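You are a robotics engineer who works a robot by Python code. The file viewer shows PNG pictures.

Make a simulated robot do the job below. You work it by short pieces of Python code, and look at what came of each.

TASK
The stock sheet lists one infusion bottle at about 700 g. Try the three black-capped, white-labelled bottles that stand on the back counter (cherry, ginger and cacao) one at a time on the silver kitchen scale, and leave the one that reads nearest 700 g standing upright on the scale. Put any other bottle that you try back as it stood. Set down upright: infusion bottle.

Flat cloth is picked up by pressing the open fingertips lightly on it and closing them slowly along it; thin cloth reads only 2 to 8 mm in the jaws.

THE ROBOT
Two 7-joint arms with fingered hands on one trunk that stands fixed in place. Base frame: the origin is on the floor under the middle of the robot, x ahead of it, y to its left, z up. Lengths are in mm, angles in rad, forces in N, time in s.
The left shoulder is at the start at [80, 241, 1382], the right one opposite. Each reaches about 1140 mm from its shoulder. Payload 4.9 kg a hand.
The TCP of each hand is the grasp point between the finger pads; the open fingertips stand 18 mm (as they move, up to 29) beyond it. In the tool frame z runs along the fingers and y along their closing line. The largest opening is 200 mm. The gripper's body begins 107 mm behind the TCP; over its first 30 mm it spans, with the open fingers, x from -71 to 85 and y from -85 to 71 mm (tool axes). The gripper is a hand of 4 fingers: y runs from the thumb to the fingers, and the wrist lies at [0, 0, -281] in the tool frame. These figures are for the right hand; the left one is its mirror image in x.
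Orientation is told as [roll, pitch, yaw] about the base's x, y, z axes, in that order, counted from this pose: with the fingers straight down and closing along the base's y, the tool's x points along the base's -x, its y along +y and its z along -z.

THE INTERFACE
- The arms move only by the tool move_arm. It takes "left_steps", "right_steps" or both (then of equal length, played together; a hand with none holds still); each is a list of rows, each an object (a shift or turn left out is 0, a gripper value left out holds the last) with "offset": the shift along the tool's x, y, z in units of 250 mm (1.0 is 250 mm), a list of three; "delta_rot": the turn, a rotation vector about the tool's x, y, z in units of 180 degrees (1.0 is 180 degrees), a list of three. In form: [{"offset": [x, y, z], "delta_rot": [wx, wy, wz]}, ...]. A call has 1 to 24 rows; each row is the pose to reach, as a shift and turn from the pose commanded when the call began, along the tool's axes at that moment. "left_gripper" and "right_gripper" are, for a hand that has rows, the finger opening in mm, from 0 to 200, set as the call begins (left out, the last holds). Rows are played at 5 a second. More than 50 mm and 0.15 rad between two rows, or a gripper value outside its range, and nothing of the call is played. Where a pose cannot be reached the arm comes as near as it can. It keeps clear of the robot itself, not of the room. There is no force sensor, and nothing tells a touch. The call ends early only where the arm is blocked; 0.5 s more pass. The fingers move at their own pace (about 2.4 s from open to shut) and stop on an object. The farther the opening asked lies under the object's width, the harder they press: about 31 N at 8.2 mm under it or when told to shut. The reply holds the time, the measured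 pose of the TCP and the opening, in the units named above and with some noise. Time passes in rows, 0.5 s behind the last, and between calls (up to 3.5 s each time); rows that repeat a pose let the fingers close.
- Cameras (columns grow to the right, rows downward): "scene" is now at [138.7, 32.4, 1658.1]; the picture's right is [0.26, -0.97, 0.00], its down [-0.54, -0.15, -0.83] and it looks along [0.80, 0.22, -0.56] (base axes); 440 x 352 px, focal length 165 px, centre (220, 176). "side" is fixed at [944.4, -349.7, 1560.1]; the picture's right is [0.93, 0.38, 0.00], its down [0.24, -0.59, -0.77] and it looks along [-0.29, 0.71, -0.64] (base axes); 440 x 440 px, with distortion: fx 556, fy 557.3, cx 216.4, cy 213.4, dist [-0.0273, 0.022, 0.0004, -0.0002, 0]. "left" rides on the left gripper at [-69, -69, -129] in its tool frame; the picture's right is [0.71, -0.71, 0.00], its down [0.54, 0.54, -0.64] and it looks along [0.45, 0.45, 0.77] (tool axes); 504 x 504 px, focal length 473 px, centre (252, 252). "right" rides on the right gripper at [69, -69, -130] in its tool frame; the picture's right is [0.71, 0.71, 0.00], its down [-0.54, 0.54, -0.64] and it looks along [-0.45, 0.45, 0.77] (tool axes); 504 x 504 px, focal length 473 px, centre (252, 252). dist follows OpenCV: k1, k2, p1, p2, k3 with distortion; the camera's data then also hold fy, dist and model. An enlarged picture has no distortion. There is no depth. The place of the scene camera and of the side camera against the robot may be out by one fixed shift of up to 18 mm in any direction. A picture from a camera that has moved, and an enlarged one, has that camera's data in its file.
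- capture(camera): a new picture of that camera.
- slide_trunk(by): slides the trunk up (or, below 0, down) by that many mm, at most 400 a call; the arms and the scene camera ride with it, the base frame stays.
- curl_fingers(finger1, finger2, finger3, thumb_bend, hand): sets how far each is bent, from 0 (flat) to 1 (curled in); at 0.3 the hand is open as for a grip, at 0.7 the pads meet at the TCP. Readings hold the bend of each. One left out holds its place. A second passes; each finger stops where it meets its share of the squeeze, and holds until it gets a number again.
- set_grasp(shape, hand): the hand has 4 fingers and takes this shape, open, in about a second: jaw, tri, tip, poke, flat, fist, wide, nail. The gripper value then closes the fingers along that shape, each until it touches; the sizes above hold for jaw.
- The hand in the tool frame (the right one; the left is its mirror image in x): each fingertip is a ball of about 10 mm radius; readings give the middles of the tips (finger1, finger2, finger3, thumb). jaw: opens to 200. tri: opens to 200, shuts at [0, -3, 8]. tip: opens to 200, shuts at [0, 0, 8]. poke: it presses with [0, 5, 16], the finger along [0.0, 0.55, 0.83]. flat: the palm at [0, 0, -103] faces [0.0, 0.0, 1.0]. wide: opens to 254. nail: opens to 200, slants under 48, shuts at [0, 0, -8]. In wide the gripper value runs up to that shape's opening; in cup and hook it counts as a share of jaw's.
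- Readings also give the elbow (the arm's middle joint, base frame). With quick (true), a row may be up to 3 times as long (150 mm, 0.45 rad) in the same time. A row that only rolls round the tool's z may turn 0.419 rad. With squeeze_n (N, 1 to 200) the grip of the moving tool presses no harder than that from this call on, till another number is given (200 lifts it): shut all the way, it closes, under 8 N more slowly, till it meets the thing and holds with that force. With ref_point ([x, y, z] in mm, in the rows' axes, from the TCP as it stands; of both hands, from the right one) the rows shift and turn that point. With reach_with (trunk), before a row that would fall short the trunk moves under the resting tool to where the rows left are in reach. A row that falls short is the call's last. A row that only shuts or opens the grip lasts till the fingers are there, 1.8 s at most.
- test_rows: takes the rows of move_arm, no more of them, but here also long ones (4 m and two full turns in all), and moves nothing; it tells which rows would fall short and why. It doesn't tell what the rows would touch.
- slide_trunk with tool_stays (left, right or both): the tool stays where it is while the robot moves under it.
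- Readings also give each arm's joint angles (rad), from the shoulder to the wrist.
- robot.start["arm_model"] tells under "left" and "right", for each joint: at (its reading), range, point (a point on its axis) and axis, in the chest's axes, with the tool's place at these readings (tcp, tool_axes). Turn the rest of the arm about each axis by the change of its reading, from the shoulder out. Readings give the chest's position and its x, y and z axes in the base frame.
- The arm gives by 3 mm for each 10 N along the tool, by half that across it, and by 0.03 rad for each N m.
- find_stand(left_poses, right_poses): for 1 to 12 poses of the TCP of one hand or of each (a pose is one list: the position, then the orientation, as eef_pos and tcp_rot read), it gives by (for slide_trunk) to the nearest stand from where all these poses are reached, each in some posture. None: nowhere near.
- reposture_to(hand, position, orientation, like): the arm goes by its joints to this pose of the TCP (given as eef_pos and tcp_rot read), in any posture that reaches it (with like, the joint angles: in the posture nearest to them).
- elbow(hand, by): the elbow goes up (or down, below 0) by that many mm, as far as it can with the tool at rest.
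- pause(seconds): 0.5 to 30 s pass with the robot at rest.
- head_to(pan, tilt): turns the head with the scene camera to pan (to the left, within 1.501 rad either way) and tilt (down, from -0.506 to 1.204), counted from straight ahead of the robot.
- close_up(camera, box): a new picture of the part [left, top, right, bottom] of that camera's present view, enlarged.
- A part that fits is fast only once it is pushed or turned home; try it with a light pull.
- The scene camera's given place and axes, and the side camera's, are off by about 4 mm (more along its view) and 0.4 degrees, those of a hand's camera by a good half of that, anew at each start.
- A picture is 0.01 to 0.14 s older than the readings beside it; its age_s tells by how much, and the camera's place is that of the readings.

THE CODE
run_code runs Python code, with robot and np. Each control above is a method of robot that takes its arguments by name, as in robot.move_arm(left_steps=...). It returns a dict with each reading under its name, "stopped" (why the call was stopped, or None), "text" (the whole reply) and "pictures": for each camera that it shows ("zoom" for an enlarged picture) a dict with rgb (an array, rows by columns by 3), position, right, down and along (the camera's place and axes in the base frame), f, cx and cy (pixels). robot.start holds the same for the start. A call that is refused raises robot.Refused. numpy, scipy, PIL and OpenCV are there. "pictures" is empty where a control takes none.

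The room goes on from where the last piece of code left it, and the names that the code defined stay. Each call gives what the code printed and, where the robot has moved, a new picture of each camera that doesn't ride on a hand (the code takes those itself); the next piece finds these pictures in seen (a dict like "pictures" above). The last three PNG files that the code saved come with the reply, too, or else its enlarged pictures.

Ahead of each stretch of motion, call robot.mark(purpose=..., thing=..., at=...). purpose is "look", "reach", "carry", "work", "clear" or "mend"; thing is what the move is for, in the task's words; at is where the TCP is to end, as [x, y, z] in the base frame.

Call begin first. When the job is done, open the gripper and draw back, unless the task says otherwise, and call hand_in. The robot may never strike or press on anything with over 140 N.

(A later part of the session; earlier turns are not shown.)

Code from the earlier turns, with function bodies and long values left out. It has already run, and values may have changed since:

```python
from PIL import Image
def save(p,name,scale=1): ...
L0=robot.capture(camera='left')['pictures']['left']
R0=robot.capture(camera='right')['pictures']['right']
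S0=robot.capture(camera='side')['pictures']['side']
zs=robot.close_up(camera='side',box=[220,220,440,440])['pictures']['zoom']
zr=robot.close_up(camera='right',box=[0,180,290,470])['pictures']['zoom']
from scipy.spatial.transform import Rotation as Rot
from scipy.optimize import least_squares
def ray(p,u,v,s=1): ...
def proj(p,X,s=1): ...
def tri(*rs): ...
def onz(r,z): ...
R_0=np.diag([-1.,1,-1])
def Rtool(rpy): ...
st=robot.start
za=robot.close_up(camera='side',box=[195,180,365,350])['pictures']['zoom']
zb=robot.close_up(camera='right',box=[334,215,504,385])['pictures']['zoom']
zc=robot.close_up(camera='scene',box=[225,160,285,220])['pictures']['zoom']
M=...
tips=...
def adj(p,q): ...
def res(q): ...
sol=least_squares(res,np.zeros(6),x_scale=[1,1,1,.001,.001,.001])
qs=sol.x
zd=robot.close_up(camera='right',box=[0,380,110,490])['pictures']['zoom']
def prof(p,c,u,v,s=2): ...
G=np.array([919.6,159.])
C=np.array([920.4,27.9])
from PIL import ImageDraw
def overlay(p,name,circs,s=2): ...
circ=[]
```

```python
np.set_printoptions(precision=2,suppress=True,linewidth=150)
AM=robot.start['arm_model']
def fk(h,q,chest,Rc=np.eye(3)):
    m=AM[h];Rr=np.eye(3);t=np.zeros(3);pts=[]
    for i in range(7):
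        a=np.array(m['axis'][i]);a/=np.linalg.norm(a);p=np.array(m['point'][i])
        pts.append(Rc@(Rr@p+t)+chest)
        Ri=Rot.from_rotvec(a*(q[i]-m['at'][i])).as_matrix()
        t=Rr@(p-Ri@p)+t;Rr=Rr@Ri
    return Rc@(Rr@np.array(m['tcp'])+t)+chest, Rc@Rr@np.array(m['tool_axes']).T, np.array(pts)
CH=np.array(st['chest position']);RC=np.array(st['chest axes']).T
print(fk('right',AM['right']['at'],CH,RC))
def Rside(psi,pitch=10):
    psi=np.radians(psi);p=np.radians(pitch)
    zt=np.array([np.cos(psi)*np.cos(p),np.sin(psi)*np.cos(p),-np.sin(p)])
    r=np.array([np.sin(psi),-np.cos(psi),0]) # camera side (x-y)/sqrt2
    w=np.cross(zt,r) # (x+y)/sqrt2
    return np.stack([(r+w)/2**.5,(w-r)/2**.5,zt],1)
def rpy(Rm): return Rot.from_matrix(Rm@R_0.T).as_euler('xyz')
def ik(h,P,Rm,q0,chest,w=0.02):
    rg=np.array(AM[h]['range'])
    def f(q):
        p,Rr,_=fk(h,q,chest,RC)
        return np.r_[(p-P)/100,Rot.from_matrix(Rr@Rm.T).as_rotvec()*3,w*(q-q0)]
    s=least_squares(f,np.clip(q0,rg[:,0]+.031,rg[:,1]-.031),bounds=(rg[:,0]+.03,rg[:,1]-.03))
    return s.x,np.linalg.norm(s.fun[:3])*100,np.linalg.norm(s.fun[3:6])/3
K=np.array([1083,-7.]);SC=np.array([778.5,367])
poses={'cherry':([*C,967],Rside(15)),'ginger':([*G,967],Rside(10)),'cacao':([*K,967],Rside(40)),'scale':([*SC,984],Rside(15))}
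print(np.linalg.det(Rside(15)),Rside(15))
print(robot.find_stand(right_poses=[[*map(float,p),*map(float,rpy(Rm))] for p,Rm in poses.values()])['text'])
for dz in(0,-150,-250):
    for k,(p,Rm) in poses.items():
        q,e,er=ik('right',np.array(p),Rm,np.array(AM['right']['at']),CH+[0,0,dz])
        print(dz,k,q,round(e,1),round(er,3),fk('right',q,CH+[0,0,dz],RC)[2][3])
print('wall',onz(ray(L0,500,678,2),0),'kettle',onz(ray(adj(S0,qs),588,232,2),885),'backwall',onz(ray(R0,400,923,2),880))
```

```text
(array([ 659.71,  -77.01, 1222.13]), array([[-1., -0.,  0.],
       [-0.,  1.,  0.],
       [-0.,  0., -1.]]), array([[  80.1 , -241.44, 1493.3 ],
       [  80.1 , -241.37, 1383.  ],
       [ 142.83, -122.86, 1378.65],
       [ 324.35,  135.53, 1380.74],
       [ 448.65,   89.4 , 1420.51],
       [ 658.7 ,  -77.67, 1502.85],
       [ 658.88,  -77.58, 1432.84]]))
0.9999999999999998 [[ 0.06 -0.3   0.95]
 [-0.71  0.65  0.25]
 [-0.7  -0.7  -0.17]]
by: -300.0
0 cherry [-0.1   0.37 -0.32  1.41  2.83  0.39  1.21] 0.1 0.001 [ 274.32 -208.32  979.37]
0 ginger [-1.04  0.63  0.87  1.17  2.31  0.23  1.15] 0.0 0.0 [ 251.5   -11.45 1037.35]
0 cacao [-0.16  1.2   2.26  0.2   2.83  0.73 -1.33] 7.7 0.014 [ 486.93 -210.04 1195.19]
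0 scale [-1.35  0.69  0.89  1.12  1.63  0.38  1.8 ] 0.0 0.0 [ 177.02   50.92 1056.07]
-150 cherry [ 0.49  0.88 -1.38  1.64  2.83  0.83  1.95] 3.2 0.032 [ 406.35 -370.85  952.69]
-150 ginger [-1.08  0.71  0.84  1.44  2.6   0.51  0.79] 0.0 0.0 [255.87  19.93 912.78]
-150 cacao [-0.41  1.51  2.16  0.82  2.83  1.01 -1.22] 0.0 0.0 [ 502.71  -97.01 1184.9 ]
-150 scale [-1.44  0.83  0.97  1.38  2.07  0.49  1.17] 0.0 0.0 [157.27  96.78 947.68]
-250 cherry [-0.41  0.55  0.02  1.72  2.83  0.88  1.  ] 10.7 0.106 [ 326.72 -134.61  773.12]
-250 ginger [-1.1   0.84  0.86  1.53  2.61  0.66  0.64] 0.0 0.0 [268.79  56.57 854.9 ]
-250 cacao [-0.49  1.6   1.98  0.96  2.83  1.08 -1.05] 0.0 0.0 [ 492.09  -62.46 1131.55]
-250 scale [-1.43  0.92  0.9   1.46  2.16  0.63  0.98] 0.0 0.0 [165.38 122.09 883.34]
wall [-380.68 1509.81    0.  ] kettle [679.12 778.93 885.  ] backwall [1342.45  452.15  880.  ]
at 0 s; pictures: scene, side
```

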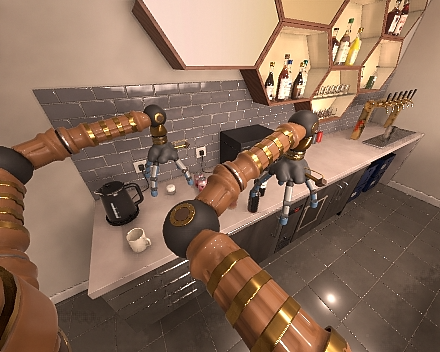

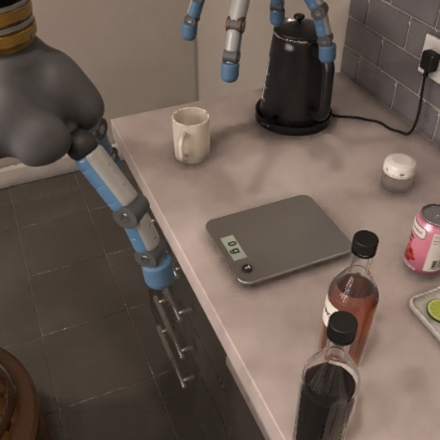

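```python
def Rside(psi,pitch=10,roll=0):
    # roll 0: camera on the right; roll 90: camera on top
    psi=np.radians(psi);p=np.radians(pitch);ro=np.radians(roll)
    zt=np.array([np.cos(psi)*np.cos(p),np.sin(psi)*np.cos(p),-np.sin(p)])
    r=np.array([np.sin(psi),-np.cos(psi),0]);up=np.cross(r,zt)
    c=r*np.cos(ro)+up*np.sin(ro);w=np.cross(zt,c)
    return np.stack([(c+w)/2**.5,(w-c)/2**.5,zt],1)
for roll in (0,90):
  for dz in(-150,):
    for k,p,psi in(('cherry',[*C,967],15),('ginger',[*G,967],10),('scale',[*SC,984],15),('cacao',[*K,967],40)):
        for q0 in([-.3,.7,-.3,1.4,0,-.5,-1],[0.1,1.1,-1.3,1.4,0,-.5,-1]):
            Rm=Rside(psi,10,roll)
            q,e,er=ik('right',np.array(p),Rm,np.array(q0),CH+[0,0,dz])
            print(roll,dz,k,q,round(e,1),round(er,3),fk('right',q,CH+[0,0,dz],RC)[2][3])
def rows_for(P0,R0_,poses):
    return [{'offset':[float(x) for x in R0_.T@(np.array(P)-P0)/250],'delta_rot':[float(x) for x in Rot.from_matrix(R0_.T@Rm).as_rotvec()/np.pi]} for P,Rm in poses]
PR=np.array(st['right_eef_pos']);RR=Rtool(st['right_tcp_rot'])
for roll in (0,90):
    seq=[([780,-10,990],Rside(15,10,roll)),([*C,967],Rside(15,10,roll)),([800,60,1010],Rside(15,10,roll)),([*SC,984],Rside(15,10,roll)),([780,130,990],Rside(10,10,roll)),([*G,967],Rside(10,10,roll)),([780,100,990],Rside(10,10,roll)),([800,-60,990],Rside(25,10,roll)),([940,-130,990],Rside(40,10,roll)),([*K,967],Rside(40,10,roll))]
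    r=robot.test_rows(right_steps=rows_for(PR,RR,seq));print(r)
```

```text
0 -150 cherry [ 0.12  0.51 -0.61  1.65 -0.17 -0.73 -1.92] 0.0 0.0 [ 327.29 -246.05  858.01]
0 -150 cherry [ 0.51  0.96 -1.46  1.65 -0.24 -0.86 -1.13] 0.0 0.0 [ 422.91 -387.09  981.94]
0 -150 ginger [-0.21  0.62 -0.54  1.44 -0.55 -0.83 -1.55] 0.0 0.0 [ 359.91 -161.04  890.96]
0 -150 ginger [ 0.16  1.   -1.36  1.44 -0.34 -1.05 -1.  ] 0.0 0.0 [ 462.5  -260.14  998.09]
0 -150 scale [-0.51  0.71 -0.63  1.38 -0.69 -1.06 -1.35] 0.0 0.0 [344.12 -65.59 914.99]
0 -150 scale [-0.22  1.05 -1.36  1.38 -0.34 -1.28 -0.93] 0.0 0.0 [ 454.66 -115.45 1019.46]
0 -150 cacao [ 0.34  1.1  -1.17  0.94  1.56 -0.26 -2.97] 10.2 0.055 [ 476.22 -339.4  1045.23]
0 -150 cacao [ 0.34  1.29 -1.58  0.82 -0.07  0.19 -0.95] 0.0 0.0 [ 499.02 -343.61 1107.14]
90 -150 cherry [ 0.51  1.21 -1.71  1.65 -0.22 -0.92 -2.36] 0.0 0.0 [ 464.49 -408.8  1071.75]
90 -150 cherry [ 0.39  1.58 -2.07  1.65 -0.16 -1.   -1.87] 0.0 0.0 [ 508.02 -376.93 1215.7 ]
90 -150 ginger [ 0.16  1.   -1.36  1.44 -0.34 -1.05 -2.58] 0.0 0.0 [ 462.56 -260.06  998.18]
90 -150 ginger [ 0.1   1.49 -1.97  1.44 -0.02 -1.15 -1.98] 0.0 0.0 [ 526.26 -249.62 1181.51]
90 -150 scale [-0.25  0.97 -1.24  1.38 -0.42 -1.24 -2.59] 0.0 0.0 [ 436.3  -110.61  992.64]
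90 -150 scale [-0.24  1.45 -1.88  1.38  0.05 -1.34 -2.06] 0.0 0.0 [ 500.3   -97.03 1167.01]
90 -150 cacao [ 0.31  1.15 -1.23  0.82 -0.98  0.27 -1.94] 0.0 0.0 [ 485.58 -330.74 1061.59]
90 -150 cacao [ 0.33  1.2  -1.38  0.82 -0.67  0.23 -2.11] 0.0 0.0 [ 491.1  -338.29 1079.82]
{'stopped': None, 'text': 'right hand would fall short: row 1, 10 (row 1: joint 5 at its end (1 is at the shoulder); short by 48.0 mm and 0.297 rad; the last pose is in reach with the trunk moved by -50.0 mm; with reach_with the robot looks for a place from which the rows are in reach)\nright fingertips at the last pose, as now bent (base frame): [[1128.0, -71.0, 890.0], [1029.0, 47.0, 891.0], [1049.0, 64.0, 1042.0], [1149.0, -54.0, 1043.0]]', 'right hand would fall short': 'row 1, 10 (row 1: joint 5 at its end (1 is at the shoulder); short by 48.0 mm and 0.297 rad; the last pose is in reach with the trunk moved by -50.0 mm; with reach_with the robot looks for a place from which the rows are in reach)', 'right fingertips at the last pose, as now bent (base frame)': [[1128.0, -71.0, 890.0], [1029.0, 47.0, 891.0], [1049.0, 64.0, 1042.0], [1149.0, -54.0, 1043.0]], 'pictures': {}}
{'stopped': None, 'text': 'right hand would fall short: row 1, 10 (row 1: joint 5 at its end (1 is at the shoulder); short by 8.0 mm and 0.087 rad; the last pose is in reach with the trunk moved by -50.0 mm; with reach_with the robot looks for a place from which the rows are in reach)\nright fingertips at the last pose, as now bent (base frame): [[1148.0, -54.0, 1042.0], [1128.0, -71.0, 890.0], [1029.0, 47.0, 891.0], [1049.0, 65.0, 1043.0]]', 'right hand would fall short': 'row 1, 10 (row 1: joint 5 at its end (1 is at the shoulder); short by 8.0 mm and 0.087 rad; the last pose is in reach with the trunk moved by -50.0 mm; with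 reach_with the robot looks for a place from which the rows are in reach)', 'right fingertips at the last pose, as now bent (base frame)': [[1148.0, -54.0, 1042.0], [1128.0, -71.0, 890.0], [1029.0, 47.0, 891.0], [1049.0, 65.0, 1043.0]], 'pictures': {}}
at 0 s; pictures: scene, side
```

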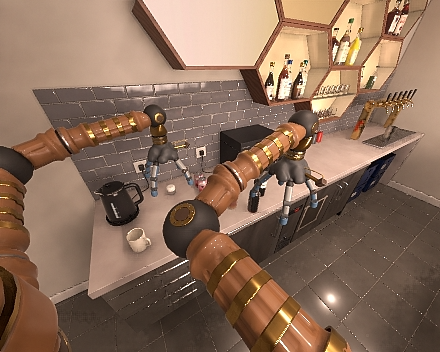

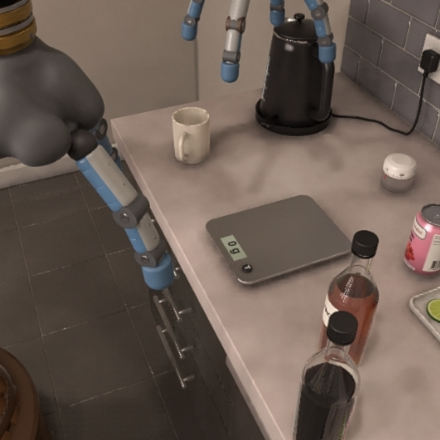

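```python
def ik3(h,P,Rm,q0,chest,q3):
    def f(q):
        p,Rr,_=fk(h,q,chest,RC)
        return np.r_[(p-P)/100,Rot.from_matrix(Rr@Rm.T).as_rotvec()*3,q[2]-q3,1e-3*(q-q0)]
    s=least_squares(f,np.array(q0,float));return s.x,np.linalg.norm(s.fun[:6])
for dz in(-300,):
    for k,p,psi in(('pre',[740,-20,990],15),('cherry',[*C,967],15),('ginger',[*G,967],10),('scale',[*SC,984],15),('front',[830,-50,1000],25),('cacao',[*K,967],38)):
        for q3 in(0.3,0,-.5,-1,-1.4):
            q,e=ik3('right',np.array(p),Rside(psi),[-.3,.7,q3,1.4,0,-.7,-2],CH+[0,0,dz],q3)
            print(dz,k,q,round(e,3),fk('right',q,CH+[0,0,dz],RC)[2][3])
q_s=np.array(AM['right']['at'])
def simlin(qa,qb,chest,show=False):
    pa=fk('right',qa,chest,RC)[0];pb=fk('right',qb,chest,RC)[0];dev=0;zmin=1e9
    for s in np.linspace(0,1,11):
        p,Rr,pts=fk('right',qa+(qb-qa)*s,chest,RC)
        t=np.clip((p-pa)@(pb-pa)/((pb-pa)@(pb-pa)),0,1);dev=max(dev,np.linalg.norm(p-pa-t*(pb-pa)));zmin=min(zmin,p[2])
        if show:print(round(s,1),p,Rr[:,2],pts[3])
    return dev,zmin
for q3 in(1.0,0.6,0.3,0,-.5,-1):
    q,e=ik3('right',np.array([740,-20,1290]),Rside(15),[-.3,.7,q3,1.4,0,-.7,-2],CH,q3)
    print(q3,q,simlin(q_s,q,CH,show=q3 in(0.3,-.5)))
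```

```text
-300 pre [-0.63  0.4   0.3   2.31 -0.11 -1.29 -2.42] 0.0 [ 257.14 -127.6   686.22]
-300 pre [-0.36  0.38 -0.    2.31 -0.1  -1.3  -2.31] 0.0 [ 272.33 -168.19  683.73]
-300 pre [ 0.08  0.43 -0.5   2.31 -0.09 -1.32 -2.11] 0.0 [ 299.89 -238.21  691.31]
-300 pre [ 0.48  0.62 -1.    2.31 -0.05 -1.34 -1.81] 0.0 [ 342.87 -338.9   732.  ]
-300 pre [ 1.71 -1.67 -1.4   2.31 -0.06 -1.12 -4.05] 0.0 [ 183.02  194.25 1118.31]
-300 cherry [-0.55  0.64  0.3   1.77 -0.1  -0.98 -2.47] 0.0 [340.53 -94.28 747.93]
-300 cherry [-0.33  0.62 -0.    1.77 -0.08 -0.99 -2.3 ] 0.0 [ 357.71 -145.75  743.11]
-300 cherry [ 0.04  0.68 -0.5   1.77 -0.05 -1.01 -2.01] 0.0 [ 389.32 -232.56  757.34]
-300 cherry [ 0.35  0.89 -1.    1.77 -0.01 -1.02 -1.62] 0.0 [ 430.85 -332.47  817.58]
-300 cherry [ 0.5   1.22 -1.4   1.77  0.04 -1.02 -1.17] 0.0 [ 470.7  -407.67  936.13]
-300 ginger [-0.76  0.75  0.3   1.56 -0.51 -0.89 -2.17] 0.0 [330.73 -21.12 782.34]
-300 ginger [-0.56  0.73 -0.    1.56 -0.47 -0.96 -2.  ] 0.0 [359.25 -68.1  776.77]
-300 ginger [-0.22  0.79 -0.5   1.56 -0.37 -1.06 -1.73] 0.0 [ 409.59 -146.03  793.01]
-300 ginger [ 0.05  0.99 -1.    1.56 -0.22 -1.15 -1.39] 0.0 [ 467.32 -226.98  855.81]
-300 ginger [ 0.18  1.28 -1.4   1.56 -0.04 -1.2  -1.03] 0.0 [ 511.24 -277.37  962.18]
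-300 scale [-1.09  0.81  0.3   1.48 -0.82 -0.95 -1.94] 0.0 [254.23  64.12 803.6 ]
-300 scale [-0.89  0.79 -0.    1.48 -0.73 -1.05 -1.81] 0.0 [297.39  28.87 797.57]
-300 scale [-0.58  0.85 -0.5   1.48 -0.56 -1.21 -1.58] 0.0 [371.21 -28.81 815.04]
-300 scale [-0.31  1.05 -1.    1.48 -0.33 -1.35 -1.29] 0.0 [449.2  -85.39 880.08]
-300 scale [-0.2   1.33 -1.4   1.48 -0.05 -1.41 -0.96] 0.0 [ 500.01 -116.5   983.8 ]
-300 front [-0.4   0.54  0.3   2.08  0.28 -1.27 -2.65] 0.0 [ 327.69 -150.86  719.35]
-300 front [-0.15  0.52 -0.    2.08  0.3  -1.23 -2.51] 0.0 [ 335.25 -203.4   715.31]
-300 front [ 0.26  0.58 -0.5   2.08  0.33 -1.16 -2.27] 0.0 [ 349.55 -293.59  727.43]
-300 front [ 0.63  0.79 -1.    2.08  0.34 -1.04 -1.91] 0.0 [ 370.99 -410.56  785.44]
-300 front [ 2.03 -1.7  -1.4   2.08 -0.17 -1.36 -4.11] 0.0 [ 312.81  139.18 1134.38]
-300 cacao [-0.22  1.01  0.3   1.02  0.67 -0.93 -3.21] 0.0 [ 473.39 -165.35  879.78]
-300 cacao [-0.08  1.    0.    1.02  0.81 -0.84 -3.08] 0.0 [ 476.48 -209.07  874.21]
-300 cacao [ 0.15  1.05 -0.5   1.02  1.04 -0.67 -2.89] 0.0 [ 483.73 -281.21  889.96]
-300 cacao [ 0.33  1.2  -1.    1.02  1.31 -0.44 -2.72] 0.0 [ 493.28 -345.1   940.52]
-300 cacao [ 0.4   1.38 -1.4   1.02  1.61 -0.23 -2.64] 0.0 [ 501.57 -376.87 1006.87]
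1.0 [-1.21  0.62  1.    2.31 -0.13 -1.25 -2.81] (np.float64(360.46926458160834), np.float64(1222.1323399999999))
0.6 [-0.89  0.45  0.6   2.31 -0.12 -1.28 -2.55] (np.float64(421.64655033709465), np.float64(1222.1323399999999))
0.0 [ 659.71  -77.01 1222.13] [ 0.  0. -1.] [ 324.35  135.53 1380.74]
0.1 [ 688.21 -227.07 1251.2 ] [ 0.14 -0.45 -0.88] [ 338.72  122.48 1333.62]
0.2 [ 690.28 -343.01 1339.01] [ 0.2  -0.81 -0.55] [ 349.41  104.96 1286.86]
0.3 [ 678.96 -396.55 1458.85] [ 0.22 -0.97 -0.1 ] [ 355.89   83.42 1240.97]
0.4 [ 669.74 -380.3  1575.32] [ 0.24 -0.9   0.35] [ 357.7    58.39 1196.44]
0.5 [ 673.82 -307.73 1655.62] [ 0.32 -0.65  0.69] [ 354.48   30.48 1153.79]
0.6 [ 693.86 -206.37 1678.68] [ 0.46 -0.31  0.83] [ 345.94    0.35 1113.52]
0.7 [ 723.51 -107.56 1639.4 ] [0.64 0.02 0.77] [ 331.93  -31.28 1076.13]
0.8 [ 750.19  -36.78 1547.71] [0.81 0.24 0.54] [ 312.38  -63.66 1042.14]
0.9 [ 759.58   -7.56 1423.49] [0.93 0.32 0.2 ] [ 287.38  -96.03 1012.01]
1.0 [ 740.  -20. 1290.] [ 0.95  0.25 -0.17] [ 257.14 -127.6   986.22]
0.3 [-0.63  0.4   0.3   2.31 -0.11 -1.29 -2.42] (np.float64(469.94415658973475), np.float64(1222.1323399999999))
0 [-0.36  0.38 -0.    2.31 -0.1  -1.3  -2.31] (np.float64(516.7050448260394), np.float64(1222.1323399999999))
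0.0 [ 659.71  -77.01 1222.13] [ 0.  0. -1.] [ 324.35  135.53 1380.74]
0.1 [ 696.5  -267.72 1293.57] [ 0.18 -0.5  -0.85] [ 362.9   104.62 1337.91]
0.2 [ 678.93 -403.67 1428.58] [ 0.19 -0.87 -0.45] [ 394.04   67.49 1294.85]
0.3 [ 634.76 -448.05 1586.51] [ 0.11 -0.99  0.07] [ 416.55   25.67 1251.79]
0.4 [ 598.5  -399.91 1720.56] [ 0.05 -0.83  0.56] [ 429.5   -19.11 1209.07]
0.5 [ 593.9  -289.49 1793.98] [ 0.09 -0.47  0.88] [ 432.26  -64.97 1167.12]
0.6 [ 624.9  -161.52 1790.27] [ 0.25 -0.07  0.97] [ 424.57 -109.87 1126.5 ]
0.7 [ 677.21  -56.45 1714.59] [0.49 0.25 0.84] [ 406.58 -151.68 1087.86]
0.8 [ 727.36    2.05 1587.9 ] [0.73 0.41 0.55] [ 378.95 -188.3  1051.92]
0.9 [ 753.     10.27 1437.77] [0.9  0.4  0.19] [ 342.83 -217.72 1019.47]
1.0 [ 740.  -20. 1290.] [ 0.95  0.25 -0.17] [ 299.89 -238.21  991.31]
-0.5 [ 0.08  0.43 -0.5   2.31 -0.09 -1.32 -2.11] (np.float64(590.5290797309866), np.float64(1222.1323399999999))
-1 [ 0.48  0.62 -1.    2.31 -0.05 -1.34 -1.81] (np.float64(677.8464069747182), np.float64(1222.1323399999999))
at 0 s; pictures: none, as the robot has not moved
```

```python
from scipy.spatial.transform import Slerp
def ikn(h,P,Rm,q0,chest,n=1):
    q=np.array(q0,float)
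    for _ in range(30):
        p,Rr,pts=fk(h,q,chest,RC)
        e=np.r_[(P-p)/1000,Rot.from_matrix(Rm@Rr.T).as_rotvec()*.3]
        J=np.zeros((6,7))
        for i in range(7):
            dq=q.copy();dq[i]+=1e-5;p2,R2,_=fk(h,dq,chest,RC)
            J[:,i]=np.r_[(p2-p)/1000,Rot.from_matrix(R2@Rr.T).as_rotvec()*.3]/1e-5
        q+=J.T@np.linalg.solve(J@J.T+1e-4*np.eye(6),e)
        if np.linalg.norm(e)<1e-4:break
    return q
def follow(h,q,Pa,Ra,Pb,Rb,chest,n=10):
    sl=Slerp([0,1],Rot.from_matrix([Ra,Rb]))
    for s in np.linspace(0,1,n+1)[1:]: q=ikn(h,Pa+(Pb-Pa)*s,sl(s).as_matrix(),q,chest)
    return q
for P1,az,pit in(([800,-230,1300],-35,35),([800,-200,1290],-30,20),([780,-220,1290],-35,10),([820,-180,1290],-30,5)):
    ax=np.array([np.sin(np.radians(az)),-np.cos(np.radians(az)),0])
    R1=Rot.from_rotvec(ax*np.radians(90-pit)).as_matrix()@RR
    q1=follow('right',q_s,PR,RR,np.array(P1,float),R1,CH)
    print(P1,az,pit,q1,fk('right',q1,CH,RC)[2][3])
    for q3 in(0.3,0,-.5):
        q,e=ik3('right',np.array([770,-30,1250]),Rside(15,10,180),[-.3,.7,q3,1.4,0,-.7,1],CH,q3)
        print('   ',q3,q,simlin(q1,q,CH))
PL=np.array(st['left_eef_pos']);RL=Rtool(st['left_tcp_rot'])
PLp=np.array([430,600,1300.]);RLp=Rot.from_euler('z',0.35).as_matrix()@Rot.from_rotvec([-0.1,-0.2,0]).as_matrix()@RL
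ql=follow('left',AM['left']['at'],PL,RL,PLp,RLp,CH);print(ql,fk('left',ql,CH,RC)[2])
print(robot.test_rows(left_steps=rows_for(PL,RL,[(PLp,RLp)]))['text'])
```

```text
[800, -230, 1300] -35 35 [-1.05  1.21  1.08  1.94  1.88  1.19  0.84] [ 324.57  109.11 1244.77]
    0.3 [-0.58  0.35  0.3   2.23 -0.06 -1.17  0.72] (np.float64(357.7584891784662), np.float64(1249.9999899871318))
    0 [-0.32  0.34 -0.    2.23 -0.06 -1.17  0.82] (np.float64(398.9069285421073), np.float64(1249.9999911105442))
    -0.5 [ 0.12  0.38 -0.5   2.23 -0.06 -1.18  1.  ] (np.float64(466.2633922128717), np.float64(1249.9999917478644))
[800, -200, 1290] -30 20 [-1.16  1.01  1.11  2.04  2.06  0.97  0.96] [ 267.39  100.39 1159.77]
    0.3 [-0.58  0.35  0.3   2.23 -0.06 -1.17  0.72] (np.float64(341.3225330933199), np.float64(1249.9999899871318))
    0 [-0.32  0.34 -0.    2.23 -0.06 -1.17  0.82] (np.float64(375.93543380510886), np.float64(1249.9999911105444))
    -0.5 [ 0.12  0.38 -0.5   2.23 -0.06 -1.18  1.  ] (np.float64(434.6738803996171), np.float64(1249.9999917478647))
[780, -220, 1290] -35 10 [-1.2   0.84  1.1   2.08  1.98  0.85  1.08] [ 240.23   68.28 1099.83]
    0.3 [-0.58  0.35  0.3   2.23 -0.06 -1.17  0.72] (np.float64(314.18984356780135), np.float64(1249.9999899871318))
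    0 [-0.32  0.34 -0.    2.23 -0.06 -1.17  0.82] (np.float64(343.057517274008), np.float64(1249.9999911105442))
    -0.5 [ 0.12  0.38 -0.5   2.23 -0.06 -1.18  1.  ] (np.float64(394.04687315330324), np.float64(1249.9999917478647))
[820, -180, 1290] -30 5 [-1.19  0.83  1.09  1.98  2.    0.72  1.21] [ 241.27   63.51 1095.28]
    0.3 [-0.58  0.35  0.3   2.23 -0.06 -1.17  0.72] (np.float64(292.6168194848676), np.float64(1249.9999899871318))
    0 [-0.32  0.34 -0.    2.23 -0.06 -1.17  0.82] (np.float64(319.88368562392867), np.float64(1249.9999911105444))
    -0.5 [ 0.12  0.38 -0.5   2.23 -0.06 -1.18  1.  ] (np.float64(368.7703982602079), np.float64(1249.9999917478647))
[ 1.88  1.66 -1.16  2.09 -1.32  1.66 -0.95] [[  79.92  240.46 1493.25]
 [  79.93  240.44 1382.95]
 [  39.67  367.92 1394.66]
 [ -17.68  675.35 1438.41]
 [ 110.89  679.91 1489.39]
 [ 368.39  606.49 1573.8 ]
 [ 383.78  604.88 1505.52]]
every row is in reach
left fingertips at the last pose, as now bent (base frame): [[532.0, 636.0, 1316.0], [394.0, 701.0, 1283.0], [330.0, 560.0, 1272.0], [467.0, 495.0, 1305.0]]
at 0 s; pictures: scene, side
```

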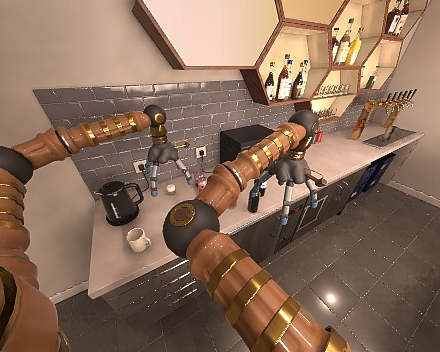

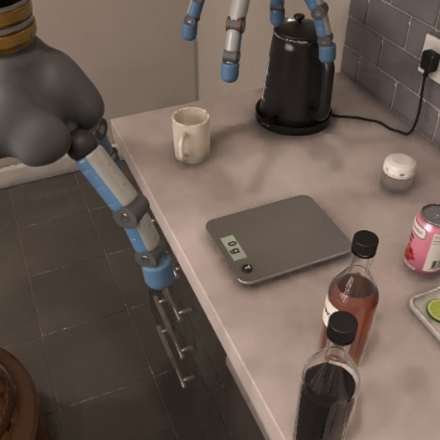

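```python
for nm,P,psi,pit,roll in(('cacao',[940,-150,1100],35,10,90),('cacao',[950,-180,1130],30,15,90),('cacao',[900,-200,1100],30,15,90),('cacao',[960,-200,1130],20,15,90),('cherry',[790,-20,1000],15,10,180),('cherry',[790,-100,1000],15,10,180)):
    for q3 in(1.2,0.9,0.6,0.3,0,-.5):
        q,e=ik3('right',np.array(P),Rside(psi,pit,roll),[-.3,.7,q3,1.4,0.5,-.7,1.3],CH,q3)
        print(nm,P,psi,q3,q,round(e,3),np.array(simlin(q_s,q,CH)))
```

```text
cacao [940, -150, 1100] 35 1.2 [-0.62  0.8   1.2   1.53  0.57 -1.32  1.08] 0.0 [ 355.38 1100.  ]
cacao [940, -150, 1100] 35 0.9 [-0.48  0.65  0.9   1.53  0.7  -1.21  1.24] 0.0 [ 390.19 1100.  ]
cacao [940, -150, 1100] 35 0.6 [-0.31  0.55  0.6   1.53  0.8  -1.11  1.35] 0.0 [ 433.49 1100.  ]
cacao [940, -150, 1100] 35 0.3 [-0.11  0.5   0.3   1.53  0.87 -1.02  1.45] 0.0 [ 479.49 1100.  ]
cacao [940, -150, 1100] 35 0 [ 0.11  0.49  0.    1.53  0.93 -0.93  1.53] 0.0 [ 524.29 1100.  ]
cacao [940, -150, 1100] 35 -0.5 [ 0.45  0.53 -0.5   1.53  1.03 -0.78  1.67] 0.0 [ 591.32 1100.  ]
cacao [950, -180, 1130] 30 1.2 [-0.61  0.88  1.2   1.58  0.37 -1.35  1.16] 0.0 [ 356.69 1130.  ]
cacao [950, -180, 1130] 30 0.9 [-0.47  0.72  0.9   1.58  0.51 -1.26  1.35] 0.0 [ 394.31 1130.  ]
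cacao [950, -180, 1130] 30 0.6 [-0.3   0.61  0.6   1.58  0.61 -1.18  1.5 ] 0.0 [ 440.41 1130.  ]
cacao [950, -180, 1130] 30 0.3 [-0.09  0.56  0.3   1.58  0.68 -1.1   1.61] 0.0 [ 489.55 1130.  ]
cacao [950, -180, 1130] 30 0 [ 0.12  0.54  0.    1.58  0.74 -1.02  1.72] 0.0 [ 538.01 1130.  ]
cacao [950, -180, 1130] 30 -0.5 [ 0.46  0.59 -0.5   1.58  0.83 -0.87  1.9 ] 0.0 [ 612.86 1130.  ]
cacao [900, -200, 1100] 30 1.2 [-0.64  0.74  1.2   1.71  0.49 -1.38  1.21] 0.0 [ 358.5 1100. ]
cacao [900, -200, 1100] 30 0.9 [-0.49  0.57  0.9   1.71  0.61 -1.28  1.38] 0.0 [ 397.94 1100.  ]
cacao [900, -200, 1100] 30 0.6 [-0.29  0.48  0.6   1.71  0.69 -1.19  1.51] 0.0 [ 445.56 1100.  ]
cacao [900, -200, 1100] 30 0.3 [-0.07  0.43  0.3   1.71  0.74 -1.12  1.6 ] 0.0 [ 494.75 1100.  ]
cacao [900, -200, 1100] 30 0 [ 0.16  0.42  0.    1.71  0.78 -1.05  1.69] 0.0 [ 541.51 1100.  ]
cacao [900, -200, 1100] 30 -0.5 [ 0.54  0.46 -0.5   1.71  0.84 -0.92  1.83] 0.0 [ 609.57 1100.  ]
cacao [960, -200, 1130] 20 1.2 [-0.66  0.86  1.2   1.62  0.3  -1.18  1.26] 0.0 [ 339. 1130.]
cacao [960, -200, 1130] 20 0.9 [-0.52  0.69  0.9   1.62  0.39 -1.11  1.47] 0.0 [ 379.76 1130.  ]
cacao [960, -200, 1130] 20 0.6 [-0.34  0.59  0.6   1.62  0.45 -1.05  1.64] 0.0 [ 428.86 1130.  ]
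cacao [960, -200, 1130] 20 0.3 [-0.13  0.53  0.3   1.62  0.5  -0.99  1.78] 0.0 [ 480.54 1130.  ]
cacao [960, -200, 1130] 20 0 [ 0.08  0.52  0.    1.62  0.53 -0.93  1.9 ] 0.0 [ 531.07 1130.  ]
cacao [960, -200, 1130] 20 -0.5 [ 0.44  0.57 -0.5   1.62  0.56 -0.82  2.13] 0.0 [ 608.4 1130. ]
cherry [790, -20, 1000] 15 1.2 [-1.43  0.14  1.2   1.88  0.01 -0.54  0.64] 0.0 [ 208.72 1000.  ]
cherry [790, -20, 1000] 15 0.9 [-1.17  0.09  0.9   1.88 -0.05 -0.54  0.76] 0.0 [ 255.41 1000.  ]
cherry [790, -20, 1000] 15 0.6 [-0.9   0.07  0.6   1.88 -0.08 -0.54  0.82] 0.0 [ 308.45 1000.  ]
cherry [790, -20, 1000] 15 0.3 [-0.61  0.06  0.3   1.88 -0.1  -0.54  0.87] 0.0 [ 361.68 1000.  ]
cherry [790, -20, 1000] 15 0 [-0.33  0.06 -0.    1.88 -0.12 -0.55  0.9 ] 0.0 [ 410.74 1000.  ]
cherry [790, -20, 1000] 15 -0.5 [ 0.15  0.07 -0.5   1.88 -0.15 -0.55  0.96] 0.0 [ 485.88 1000.  ]
cherry [790, -100, 1000] 15 1.2 [-1.32  0.04  1.2   1.93  0.24 -0.57  0.52] 0.0 [ 234.6 1000. ]
cherry [790, -100, 1000] 15 0.9 [-1.04  0.03  0.9   1.93  0.22 -0.56  0.56] 0.0 [ 283.04 1000.  ]
cherry [790, -100, 1000] 15 0.6 [-0.75  0.02  0.6   1.93  0.21 -0.56  0.58] 0.0 [ 336.95 1000.  ]
cherry [790, -100, 1000] 15 0.3 [-0.45  0.02  0.3   1.93  0.2  -0.56  0.59] 0.0 [ 388.64 1000.  ]
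cherry [790, -100, 1000] 15 0 [-0.16  0.02  0.    1.93  0.2  -0.56  0.6 ] 0.0 [ 435.33 1000.  ]
cherry [790, -100, 1000] 15 -0.5 [ 0.34  0.02 -0.5   1.93  0.19 -0.56  0.62] 0.0 [ 506.79 1000.  ]
at 0 s; pictures: none, as the robot has not moved
```

```python
from scipy.interpolate import PchipInterpolator
CMD={'left':(PL.copy(),RL.copy()),'right':(PR.copy(),RR.copy())}
def mkpath(P0,R0_,wps,vmax=42,wmax=0.13,n=None,rad=35):
    Ps=[np.array(P0,float)]+[np.array(w[0],float) for w in wps];Rs=[R0_]+[w[1] for w in wps]
    d=[max(np.linalg.norm(Ps[i+1]-Ps[i])/vmax,Rot.from_matrix(Rs[i].T@Rs[i+1]).magnitude()/wmax,1e-3) for i in range(len(wps))]
    u=np.r_[0,np.cumsum(d)];sl=Slerp(u,Rot.from_matrix(Rs));pc=PchipInterpolator(u,np.array(Ps))
    uu=np.linspace(0,u[-1],600);PP=pc(uu);RRs=sl(uu)
    c=np.r_[0,np.cumsum(np.maximum(np.linalg.norm(np.diff(PP,axis=0),axis=1)/vmax,(RRs[:-1].inv()*RRs[1:]).magnitude()/wmax)+1e-9)]
    if n is None:
        n=2
        while True:
            w=np.minimum(1,np.minimum((np.arange(n)+.8)/3,(n-np.arange(n)-.4)/3.5))
            if w.sum()>=c[-1]:break
            n+=1
    w=np.minimum(1,np.minimum((np.arange(n)+.8)/3,(n-np.arange(n)-.4)/3.5))
    s=np.clip(np.interp(np.cumsum(w)/w.sum()*c[-1],c,uu),0,u[-1])
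    return [(pc(x),sl(x).as_matrix()) for x in s]
def show(r,h='right'):
    print('t',r.get('t'),'stopped',r['stopped'],'pos',r[h+'_eef_pos'],'rot',r[h+'_tcp_rot'],'open',r[h+'_opening'],'q',r[h+'_joint angles'],'elbow',r[h+'_elbow'],'chest',r['chest position'])
    P,Rm=CMD[h];print('   err',np.array(r[h+'_eef_pos'])-P,np.degrees(Rot.from_matrix(Rtool(r[h+'_tcp_rot'])@Rm.T).as_rotvec()))
    ex=[l for l in r['text'].split('\n') if not l.startswith(('left_','right_','t:','chest','head','trunk travel'))]
    if ex:print(ex)
def play(poses,h='right',grip=None,**kw):
    assert len(poses)<=24,len(poses)
    a={h+'_steps':rows_for(*CMD[h],poses)}
    if grip is not None:a[h+'_gripper']=grip
    r=robot.move_arm(**a,**kw);CMD[h]=(np.array(poses[-1][0],float),poses[-1][1]);show(r,h);return r
def go(wps,h='right',grip=None,vmax=42,**kw):
    return play(mkpath(*CMD[h],wps,vmax=vmax),h,grip,**kw)
PLp=np.array([470,570,1290.]);RLp=Rot.from_euler('z',0.3).as_matrix()@Rot.from_rotvec([-0.1,-0.2,0]).as_matrix()@RL
robot.mark(purpose='clear',thing='silver kitchen scale',at=[float(x) for x in PLp])
r=go([(PLp,RLp)],'left')
Ppre=np.array([715,-110,1200.]);Rc_=Rside(15,10,180)
q,e=ik3('right',Ppre,Rc_,[-.3,.7,0,1.4,0,-.7,1],CH,-0.1);print(q,e)
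robot.mark(purpose='reach',thing='cherry bottle',at=[920,28,967])
try:
    r=robot.reposture_to(hand='right',position=[float(x) for x in Ppre],orientation=[float(x) for x in rpy(Rc_)],like=[float(x) for x in q])
    CMD['right']=(Ppre,Rc_);show(r)
except robot.Refused as ex: print('refused',ex)
```

```text
t 3.0 stopped None pos [470.4, 568.5, 1290.7] rot [-0.098, -0.196, 0.313] open 199.7 q [1.782, 1.676, -1.182, 2.098, -1.326, 1.632, -0.899] elbow [24.0, 680.0, 1445.9] chest [5.4, 4.4, 1381.2]
   err [ 0.4 -1.5  0.7] [0.03 0.22 0.07]
["left joints allow a turn about the tool's z of: [2.094, -4.014]"]
[-0.07  0.11 -0.1   2.38  0.11 -1.1   0.73] 4.842755224561288e-07
t 10.0 stopped None pos [714.8, -110.2, 1198.9] rot [1.323, 0.772, -1.487] open 199.9 q [-1.358, 1.182, 1.773, 2.396, 0.192, -1.34, -0.579] elbow [207.9, 151.6, 1205.6] chest [3.3, 5.1, 1380.3]
   err [-0.2 -0.2 -1.1] [ 0.08  0.15 -0.21]
at 10 s; pictures: scene, side
```

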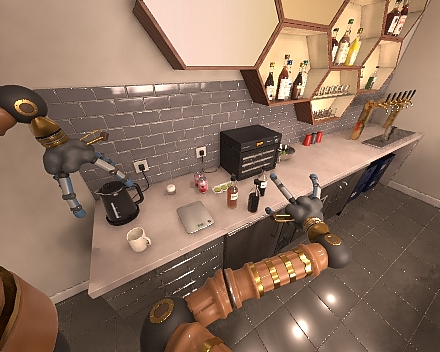

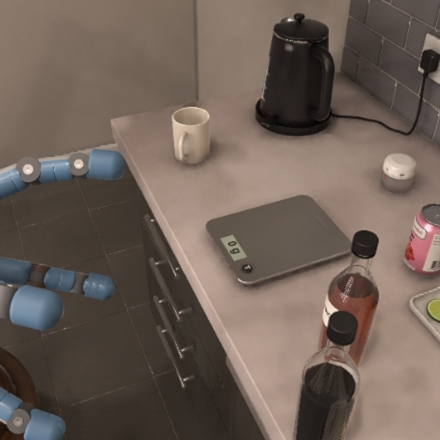

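```python
print(r['text'])
R1=robot.capture(camera='right')['pictures']['right'];save(R1,'r.png',2)
z1=robot.close_up(camera='scene',box=[210,160,285,220])['pictures']['zoom'];save(z1,'z1.png',2)
z2=robot.close_up(camera='scene',box=[165,185,240,245])['pictures']['zoom'];save(z2,'z2.png',2)
print({k:v for k,v in R1.items() if k!='rgb'})
```

```text
t: 10.0
left_eef_pos: [470.2, 568.5, 1291.0]
left_tcp_rot: [-0.098, -0.196, 0.313]
left_opening: 199.7
left_shape: jaw
left_bend: [0.3, 0.3, 0.3, 0.3]
left_fingertips: [[-110.2, 0.1, 8.4], [0.0, 109.6, 8.0], [110.1, 0.0, 8.3], [0.0, -109.3, 8.3]]
left_joint angles: [1.778, 1.672, -1.176, 2.094, -1.326, 1.641, -0.899]
left_elbow: [24.8, 684.6, 1442.0]
right_eef_pos: [714.8, -110.2, 1198.9]
right_tcp_rot: [1.323, 0.772, -1.487]
right_opening: 199.9
right_shape: jaw
right_bend: [0.3, 0.3, 0.3, 0.3]
right_fingertips: [[109.1, 0.3, 8.3], [0.3, 110.3, 8.2], [-109.0, 0.3, 8.4], [0.6, -109.8, 7.6]]
right_joint angles: [-1.358, 1.182, 1.773, 2.396, 0.192, -1.34, -0.579]
right_elbow: [207.9, 151.6, 1205.6]
trunk travel left (down, up): [-400.0, 440.0]
chest position: [3.3, 5.1, 1380.3]
chest axes: [[1.0, 0.0, -0.0024], [0.0, 1.0, -0.0033], [0.0024, 0.0033, 1.0]]
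head pan, tilt: [0.264, 0.585]
{'position': array([ 565.6,  -47.5, 1223.6]), 'right': array([0.17, 0.04, 0.98]), 'down': array([-0.41, -0.9 ,  0.11]), 'along': array([ 0.89, -0.43, -0.14]), 'f': 473.0, 'cx': 252.0, 'cy': 252.0, 'age_s': 0.086}
at 10 s; pictures: r.png, z1.png, z2.png
```

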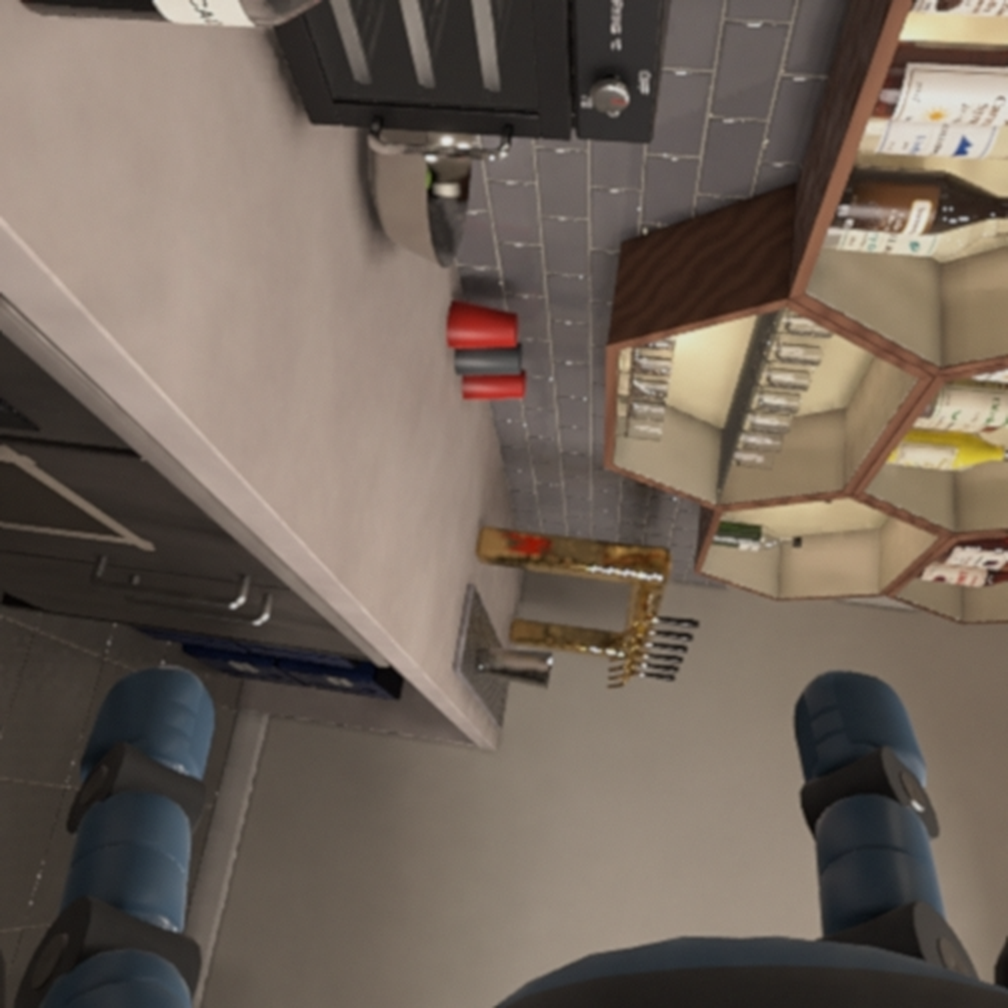

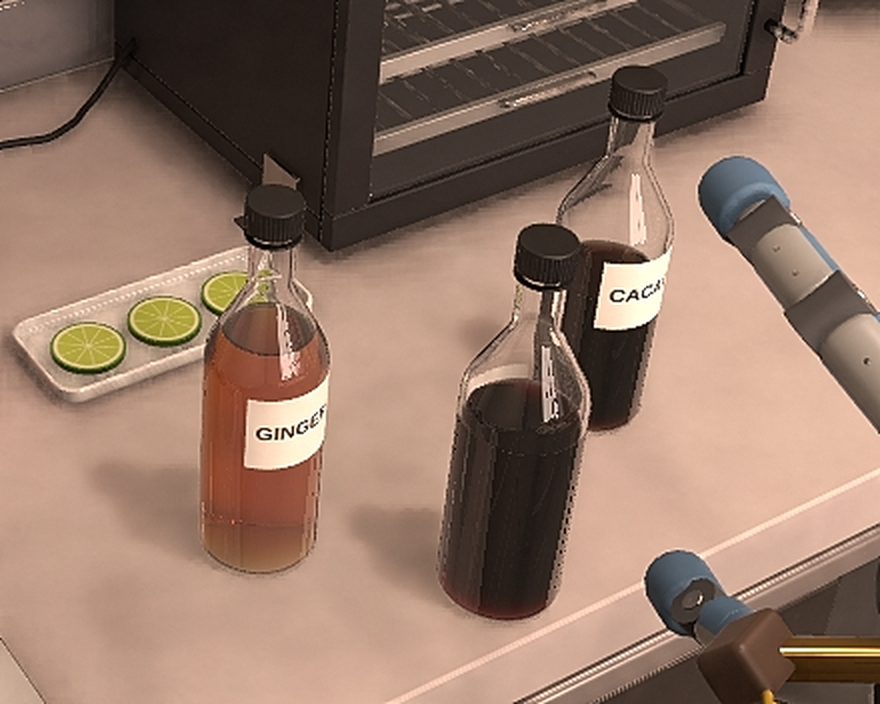

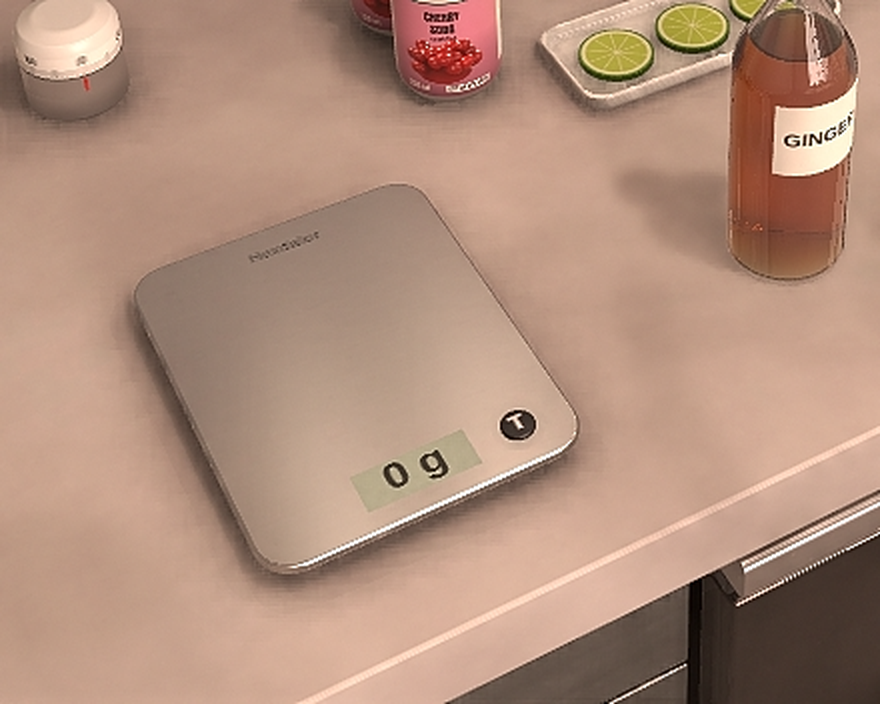

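```python
obs={'d1':[(zb,482,224,0),(za,202,417,1),(z2,483,463,2)],'d2':[(zb,765,225,0),(za,130,302,1),(z2,367,512,2)],'d3':[(zb,733,310,0),(za,193,284,1),(z2,350,477,2)],'d4':[(zb,457,309,0),(za,270,399,1),(z2,464,429,2)],
'T':[(zb,353,269,0),(za,270,455,1),(z2,518,423,2)],'G':[(zr,823,892,0),(zs,580,72,1),(z1,275,200,2)],'C':[(zr,440,704,0),(zs,490,398,1),(z1,548,241,2)],
'K':[(zd,28,545,0),(z1,639,79,2)],'mug':[(L0,572,500,0),(S0,381,233,1)],'corner':[(L0,720,648,0),(S0,223,239,1)],
'lime':[(zr,611,659,0),(z1,236,290,2)],'lime2':[(zr,729,660,0),(z1,164,319,2)]}
keys=list(obs)
def cam(p,k,x): return p if k==0 else adj(p,x[6*(k-1):6*k])
def res2(x):
    r=[]
    for i,k in enumerate(keys):
        X=x[12+3*i:15+3*i]
        for p,u,v,c in obs[k]:
            o,d=ray(cam(p,c,x),u,v,2);r+=list(np.cross(X-o,d)/0.7)
    for X,uv in tips:r+=list((proj(adj(S0,x[:6]),X,2)-uv)/6)
    r+=list((x[:3]+x[6:9])/2/12)+list((x[:3]-x[6:9])/5)+list(x[3:6]/.005)+list(x[9:12]/.005)
    return np.array(r)
x0=np.r_[qs,qs,np.concatenate([tri(*[ray(p,u,v,2) for p,u,v,c in obs[k]])[0] for k in keys])]
sol=least_squares(res2,x0,x_scale=[1,1,1,.001,.001,.001]*2+[1]*(3*len(keys)));X=sol.x
print(X[:3],np.degrees(X[3:6]),X[6:9],np.degrees(X[9:12]),np.abs(sol.fun).max())
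PT={k:X[12+3*i:15+3*i] for i,k in enumerate(keys)}
for k in keys:print(k,PT[k])
qside=X[:6];qscene=X[6:12]
def plane(p,a,b,s=2):
    o,d1=ray(p,*a,s);_,d2=ray(p,*b,s);return o,np.cross(d1,d2)
o,n=plane(R0,(0,397),(1000,402))
for p,uv in((R1,(0,224)),(R1,(480,738)),(adj(z2,qscene),(300,704)),(adj(z2,qscene),(880,425)),(adj(za,qside),(0,482)),(adj(za,qside),(218,880))):
    o2,d=ray(p,*uv,2);print(o2+d*((o-o2)@n)/(d@n))
Rg=Rside(10,10,180);Rk=Rside(40,10,90)
seq=[([800,-5,1180],Rc_),([*C,1167],Rc_),([800,60,1210],Rc_),([*SC,1184],Rc_),([780,130,1190],Rg),([*G,1167],Rg),([780,100,1190],Rg),([800,-60,1190],Rside(25,10,135)),([980,-90,1180],Rk),([*K,1167],Rk)]
print(robot.test_rows(right_steps=rows_for(*CMD['right'],seq))['text'])
```

```text
[ -1.48  -2.45 -18.41] [ 0.24  0.39 -0.33] [  4.26   0.47 -16.44] [ 0.22  0.17 -0.18] 1.452134659012738
d1 [720.96 271.61 892.39]
d2 [679.1  314.68 892.3 ]
d3 [695.85 330.21 893.15]
d4 [738.25 287.69 892.58]
T [747.38 262.28 893.6 ]
G [ 923.66  162.93 1102.17]
C [ 924.35   30.01 1102.45]
K [1079.04   -5.49 1109.29]
mug [520.49 552.2  972.45]
corner [284.41 617.57 881.32]
lime [1135.77  220.94  881.64]
lime2 [1096.01  259.63  881.33]
[1068.26 -147.09  845.9 ]
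[ 2692.18 -1807.49   861.4 ]
[592.88 314.18 867.61]
[ 696.88   81.4  1002.48]
[663.03 240.17 870.7 ]
[782.38 120.94 868.87]
every row is in reach
right fingertips at the last pose, as now bent (base frame): [[1149.0, -52.0, 1241.0], [1129.0, -70.0, 1089.0], [1029.0, 49.0, 1090.0], [1049.0, 66.0, 1242.0]]
at 10 s; pictures: scene, side
```

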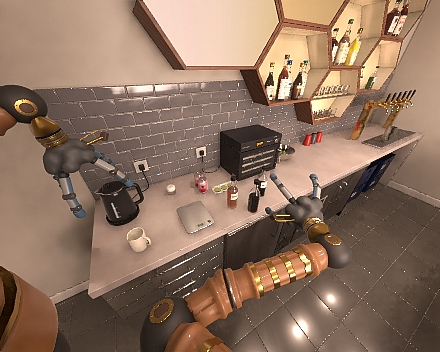

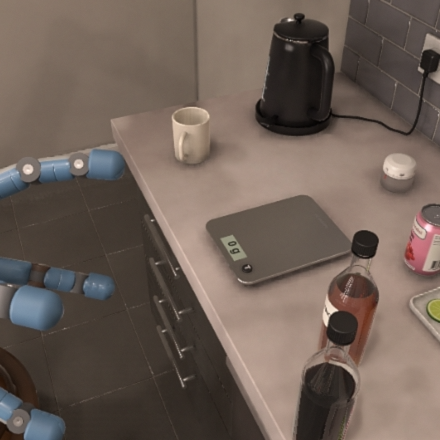

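```python
robot.mark(purpose='reach',thing='cherry bottle',at=[923,29,962])
r=robot.slide_trunk(by=-200)
for h in CMD: CMD[h]=(CMD[h][0]+[0,0,-200],CMD[h][1])
show(r);show(r,'left')
R2=robot.capture(camera='right')['pictures']['right'];save(R2,'r.png',2)
z3=robot.close_up(camera='scene',box=[190,125,300,213])['pictures']['zoom'];save(z3,'z1.png',2)
```

```text
t 12.9 stopped None pos [714.8, -111.7, 1000.8] rot [1.322, 0.773, -1.484] open 199.9 q [-1.358, 1.178, 1.78, 2.393, 0.202, -1.339, -0.583] elbow [207.5, 151.4, 1008.0] chest [2.6, 4.0, 1184.9]
   err [-0.2 -1.7  0.8] [0.14 0.19 0.  ]
t 12.9 stopped None pos [469.4, 568.8, 1093.0] rot [-0.098, -0.196, 0.313] open 199.7 q [1.777, 1.667, -1.182, 2.096, -1.333, 1.639, -0.899] elbow [27.0, 684.8, 1245.2] chest [2.6, 4.0, 1184.9]
   err [-0.6 -1.2  3. ] [0.03 0.22 0.07]
at 13 s; pictures: scene, side, r.png, z1.png
```

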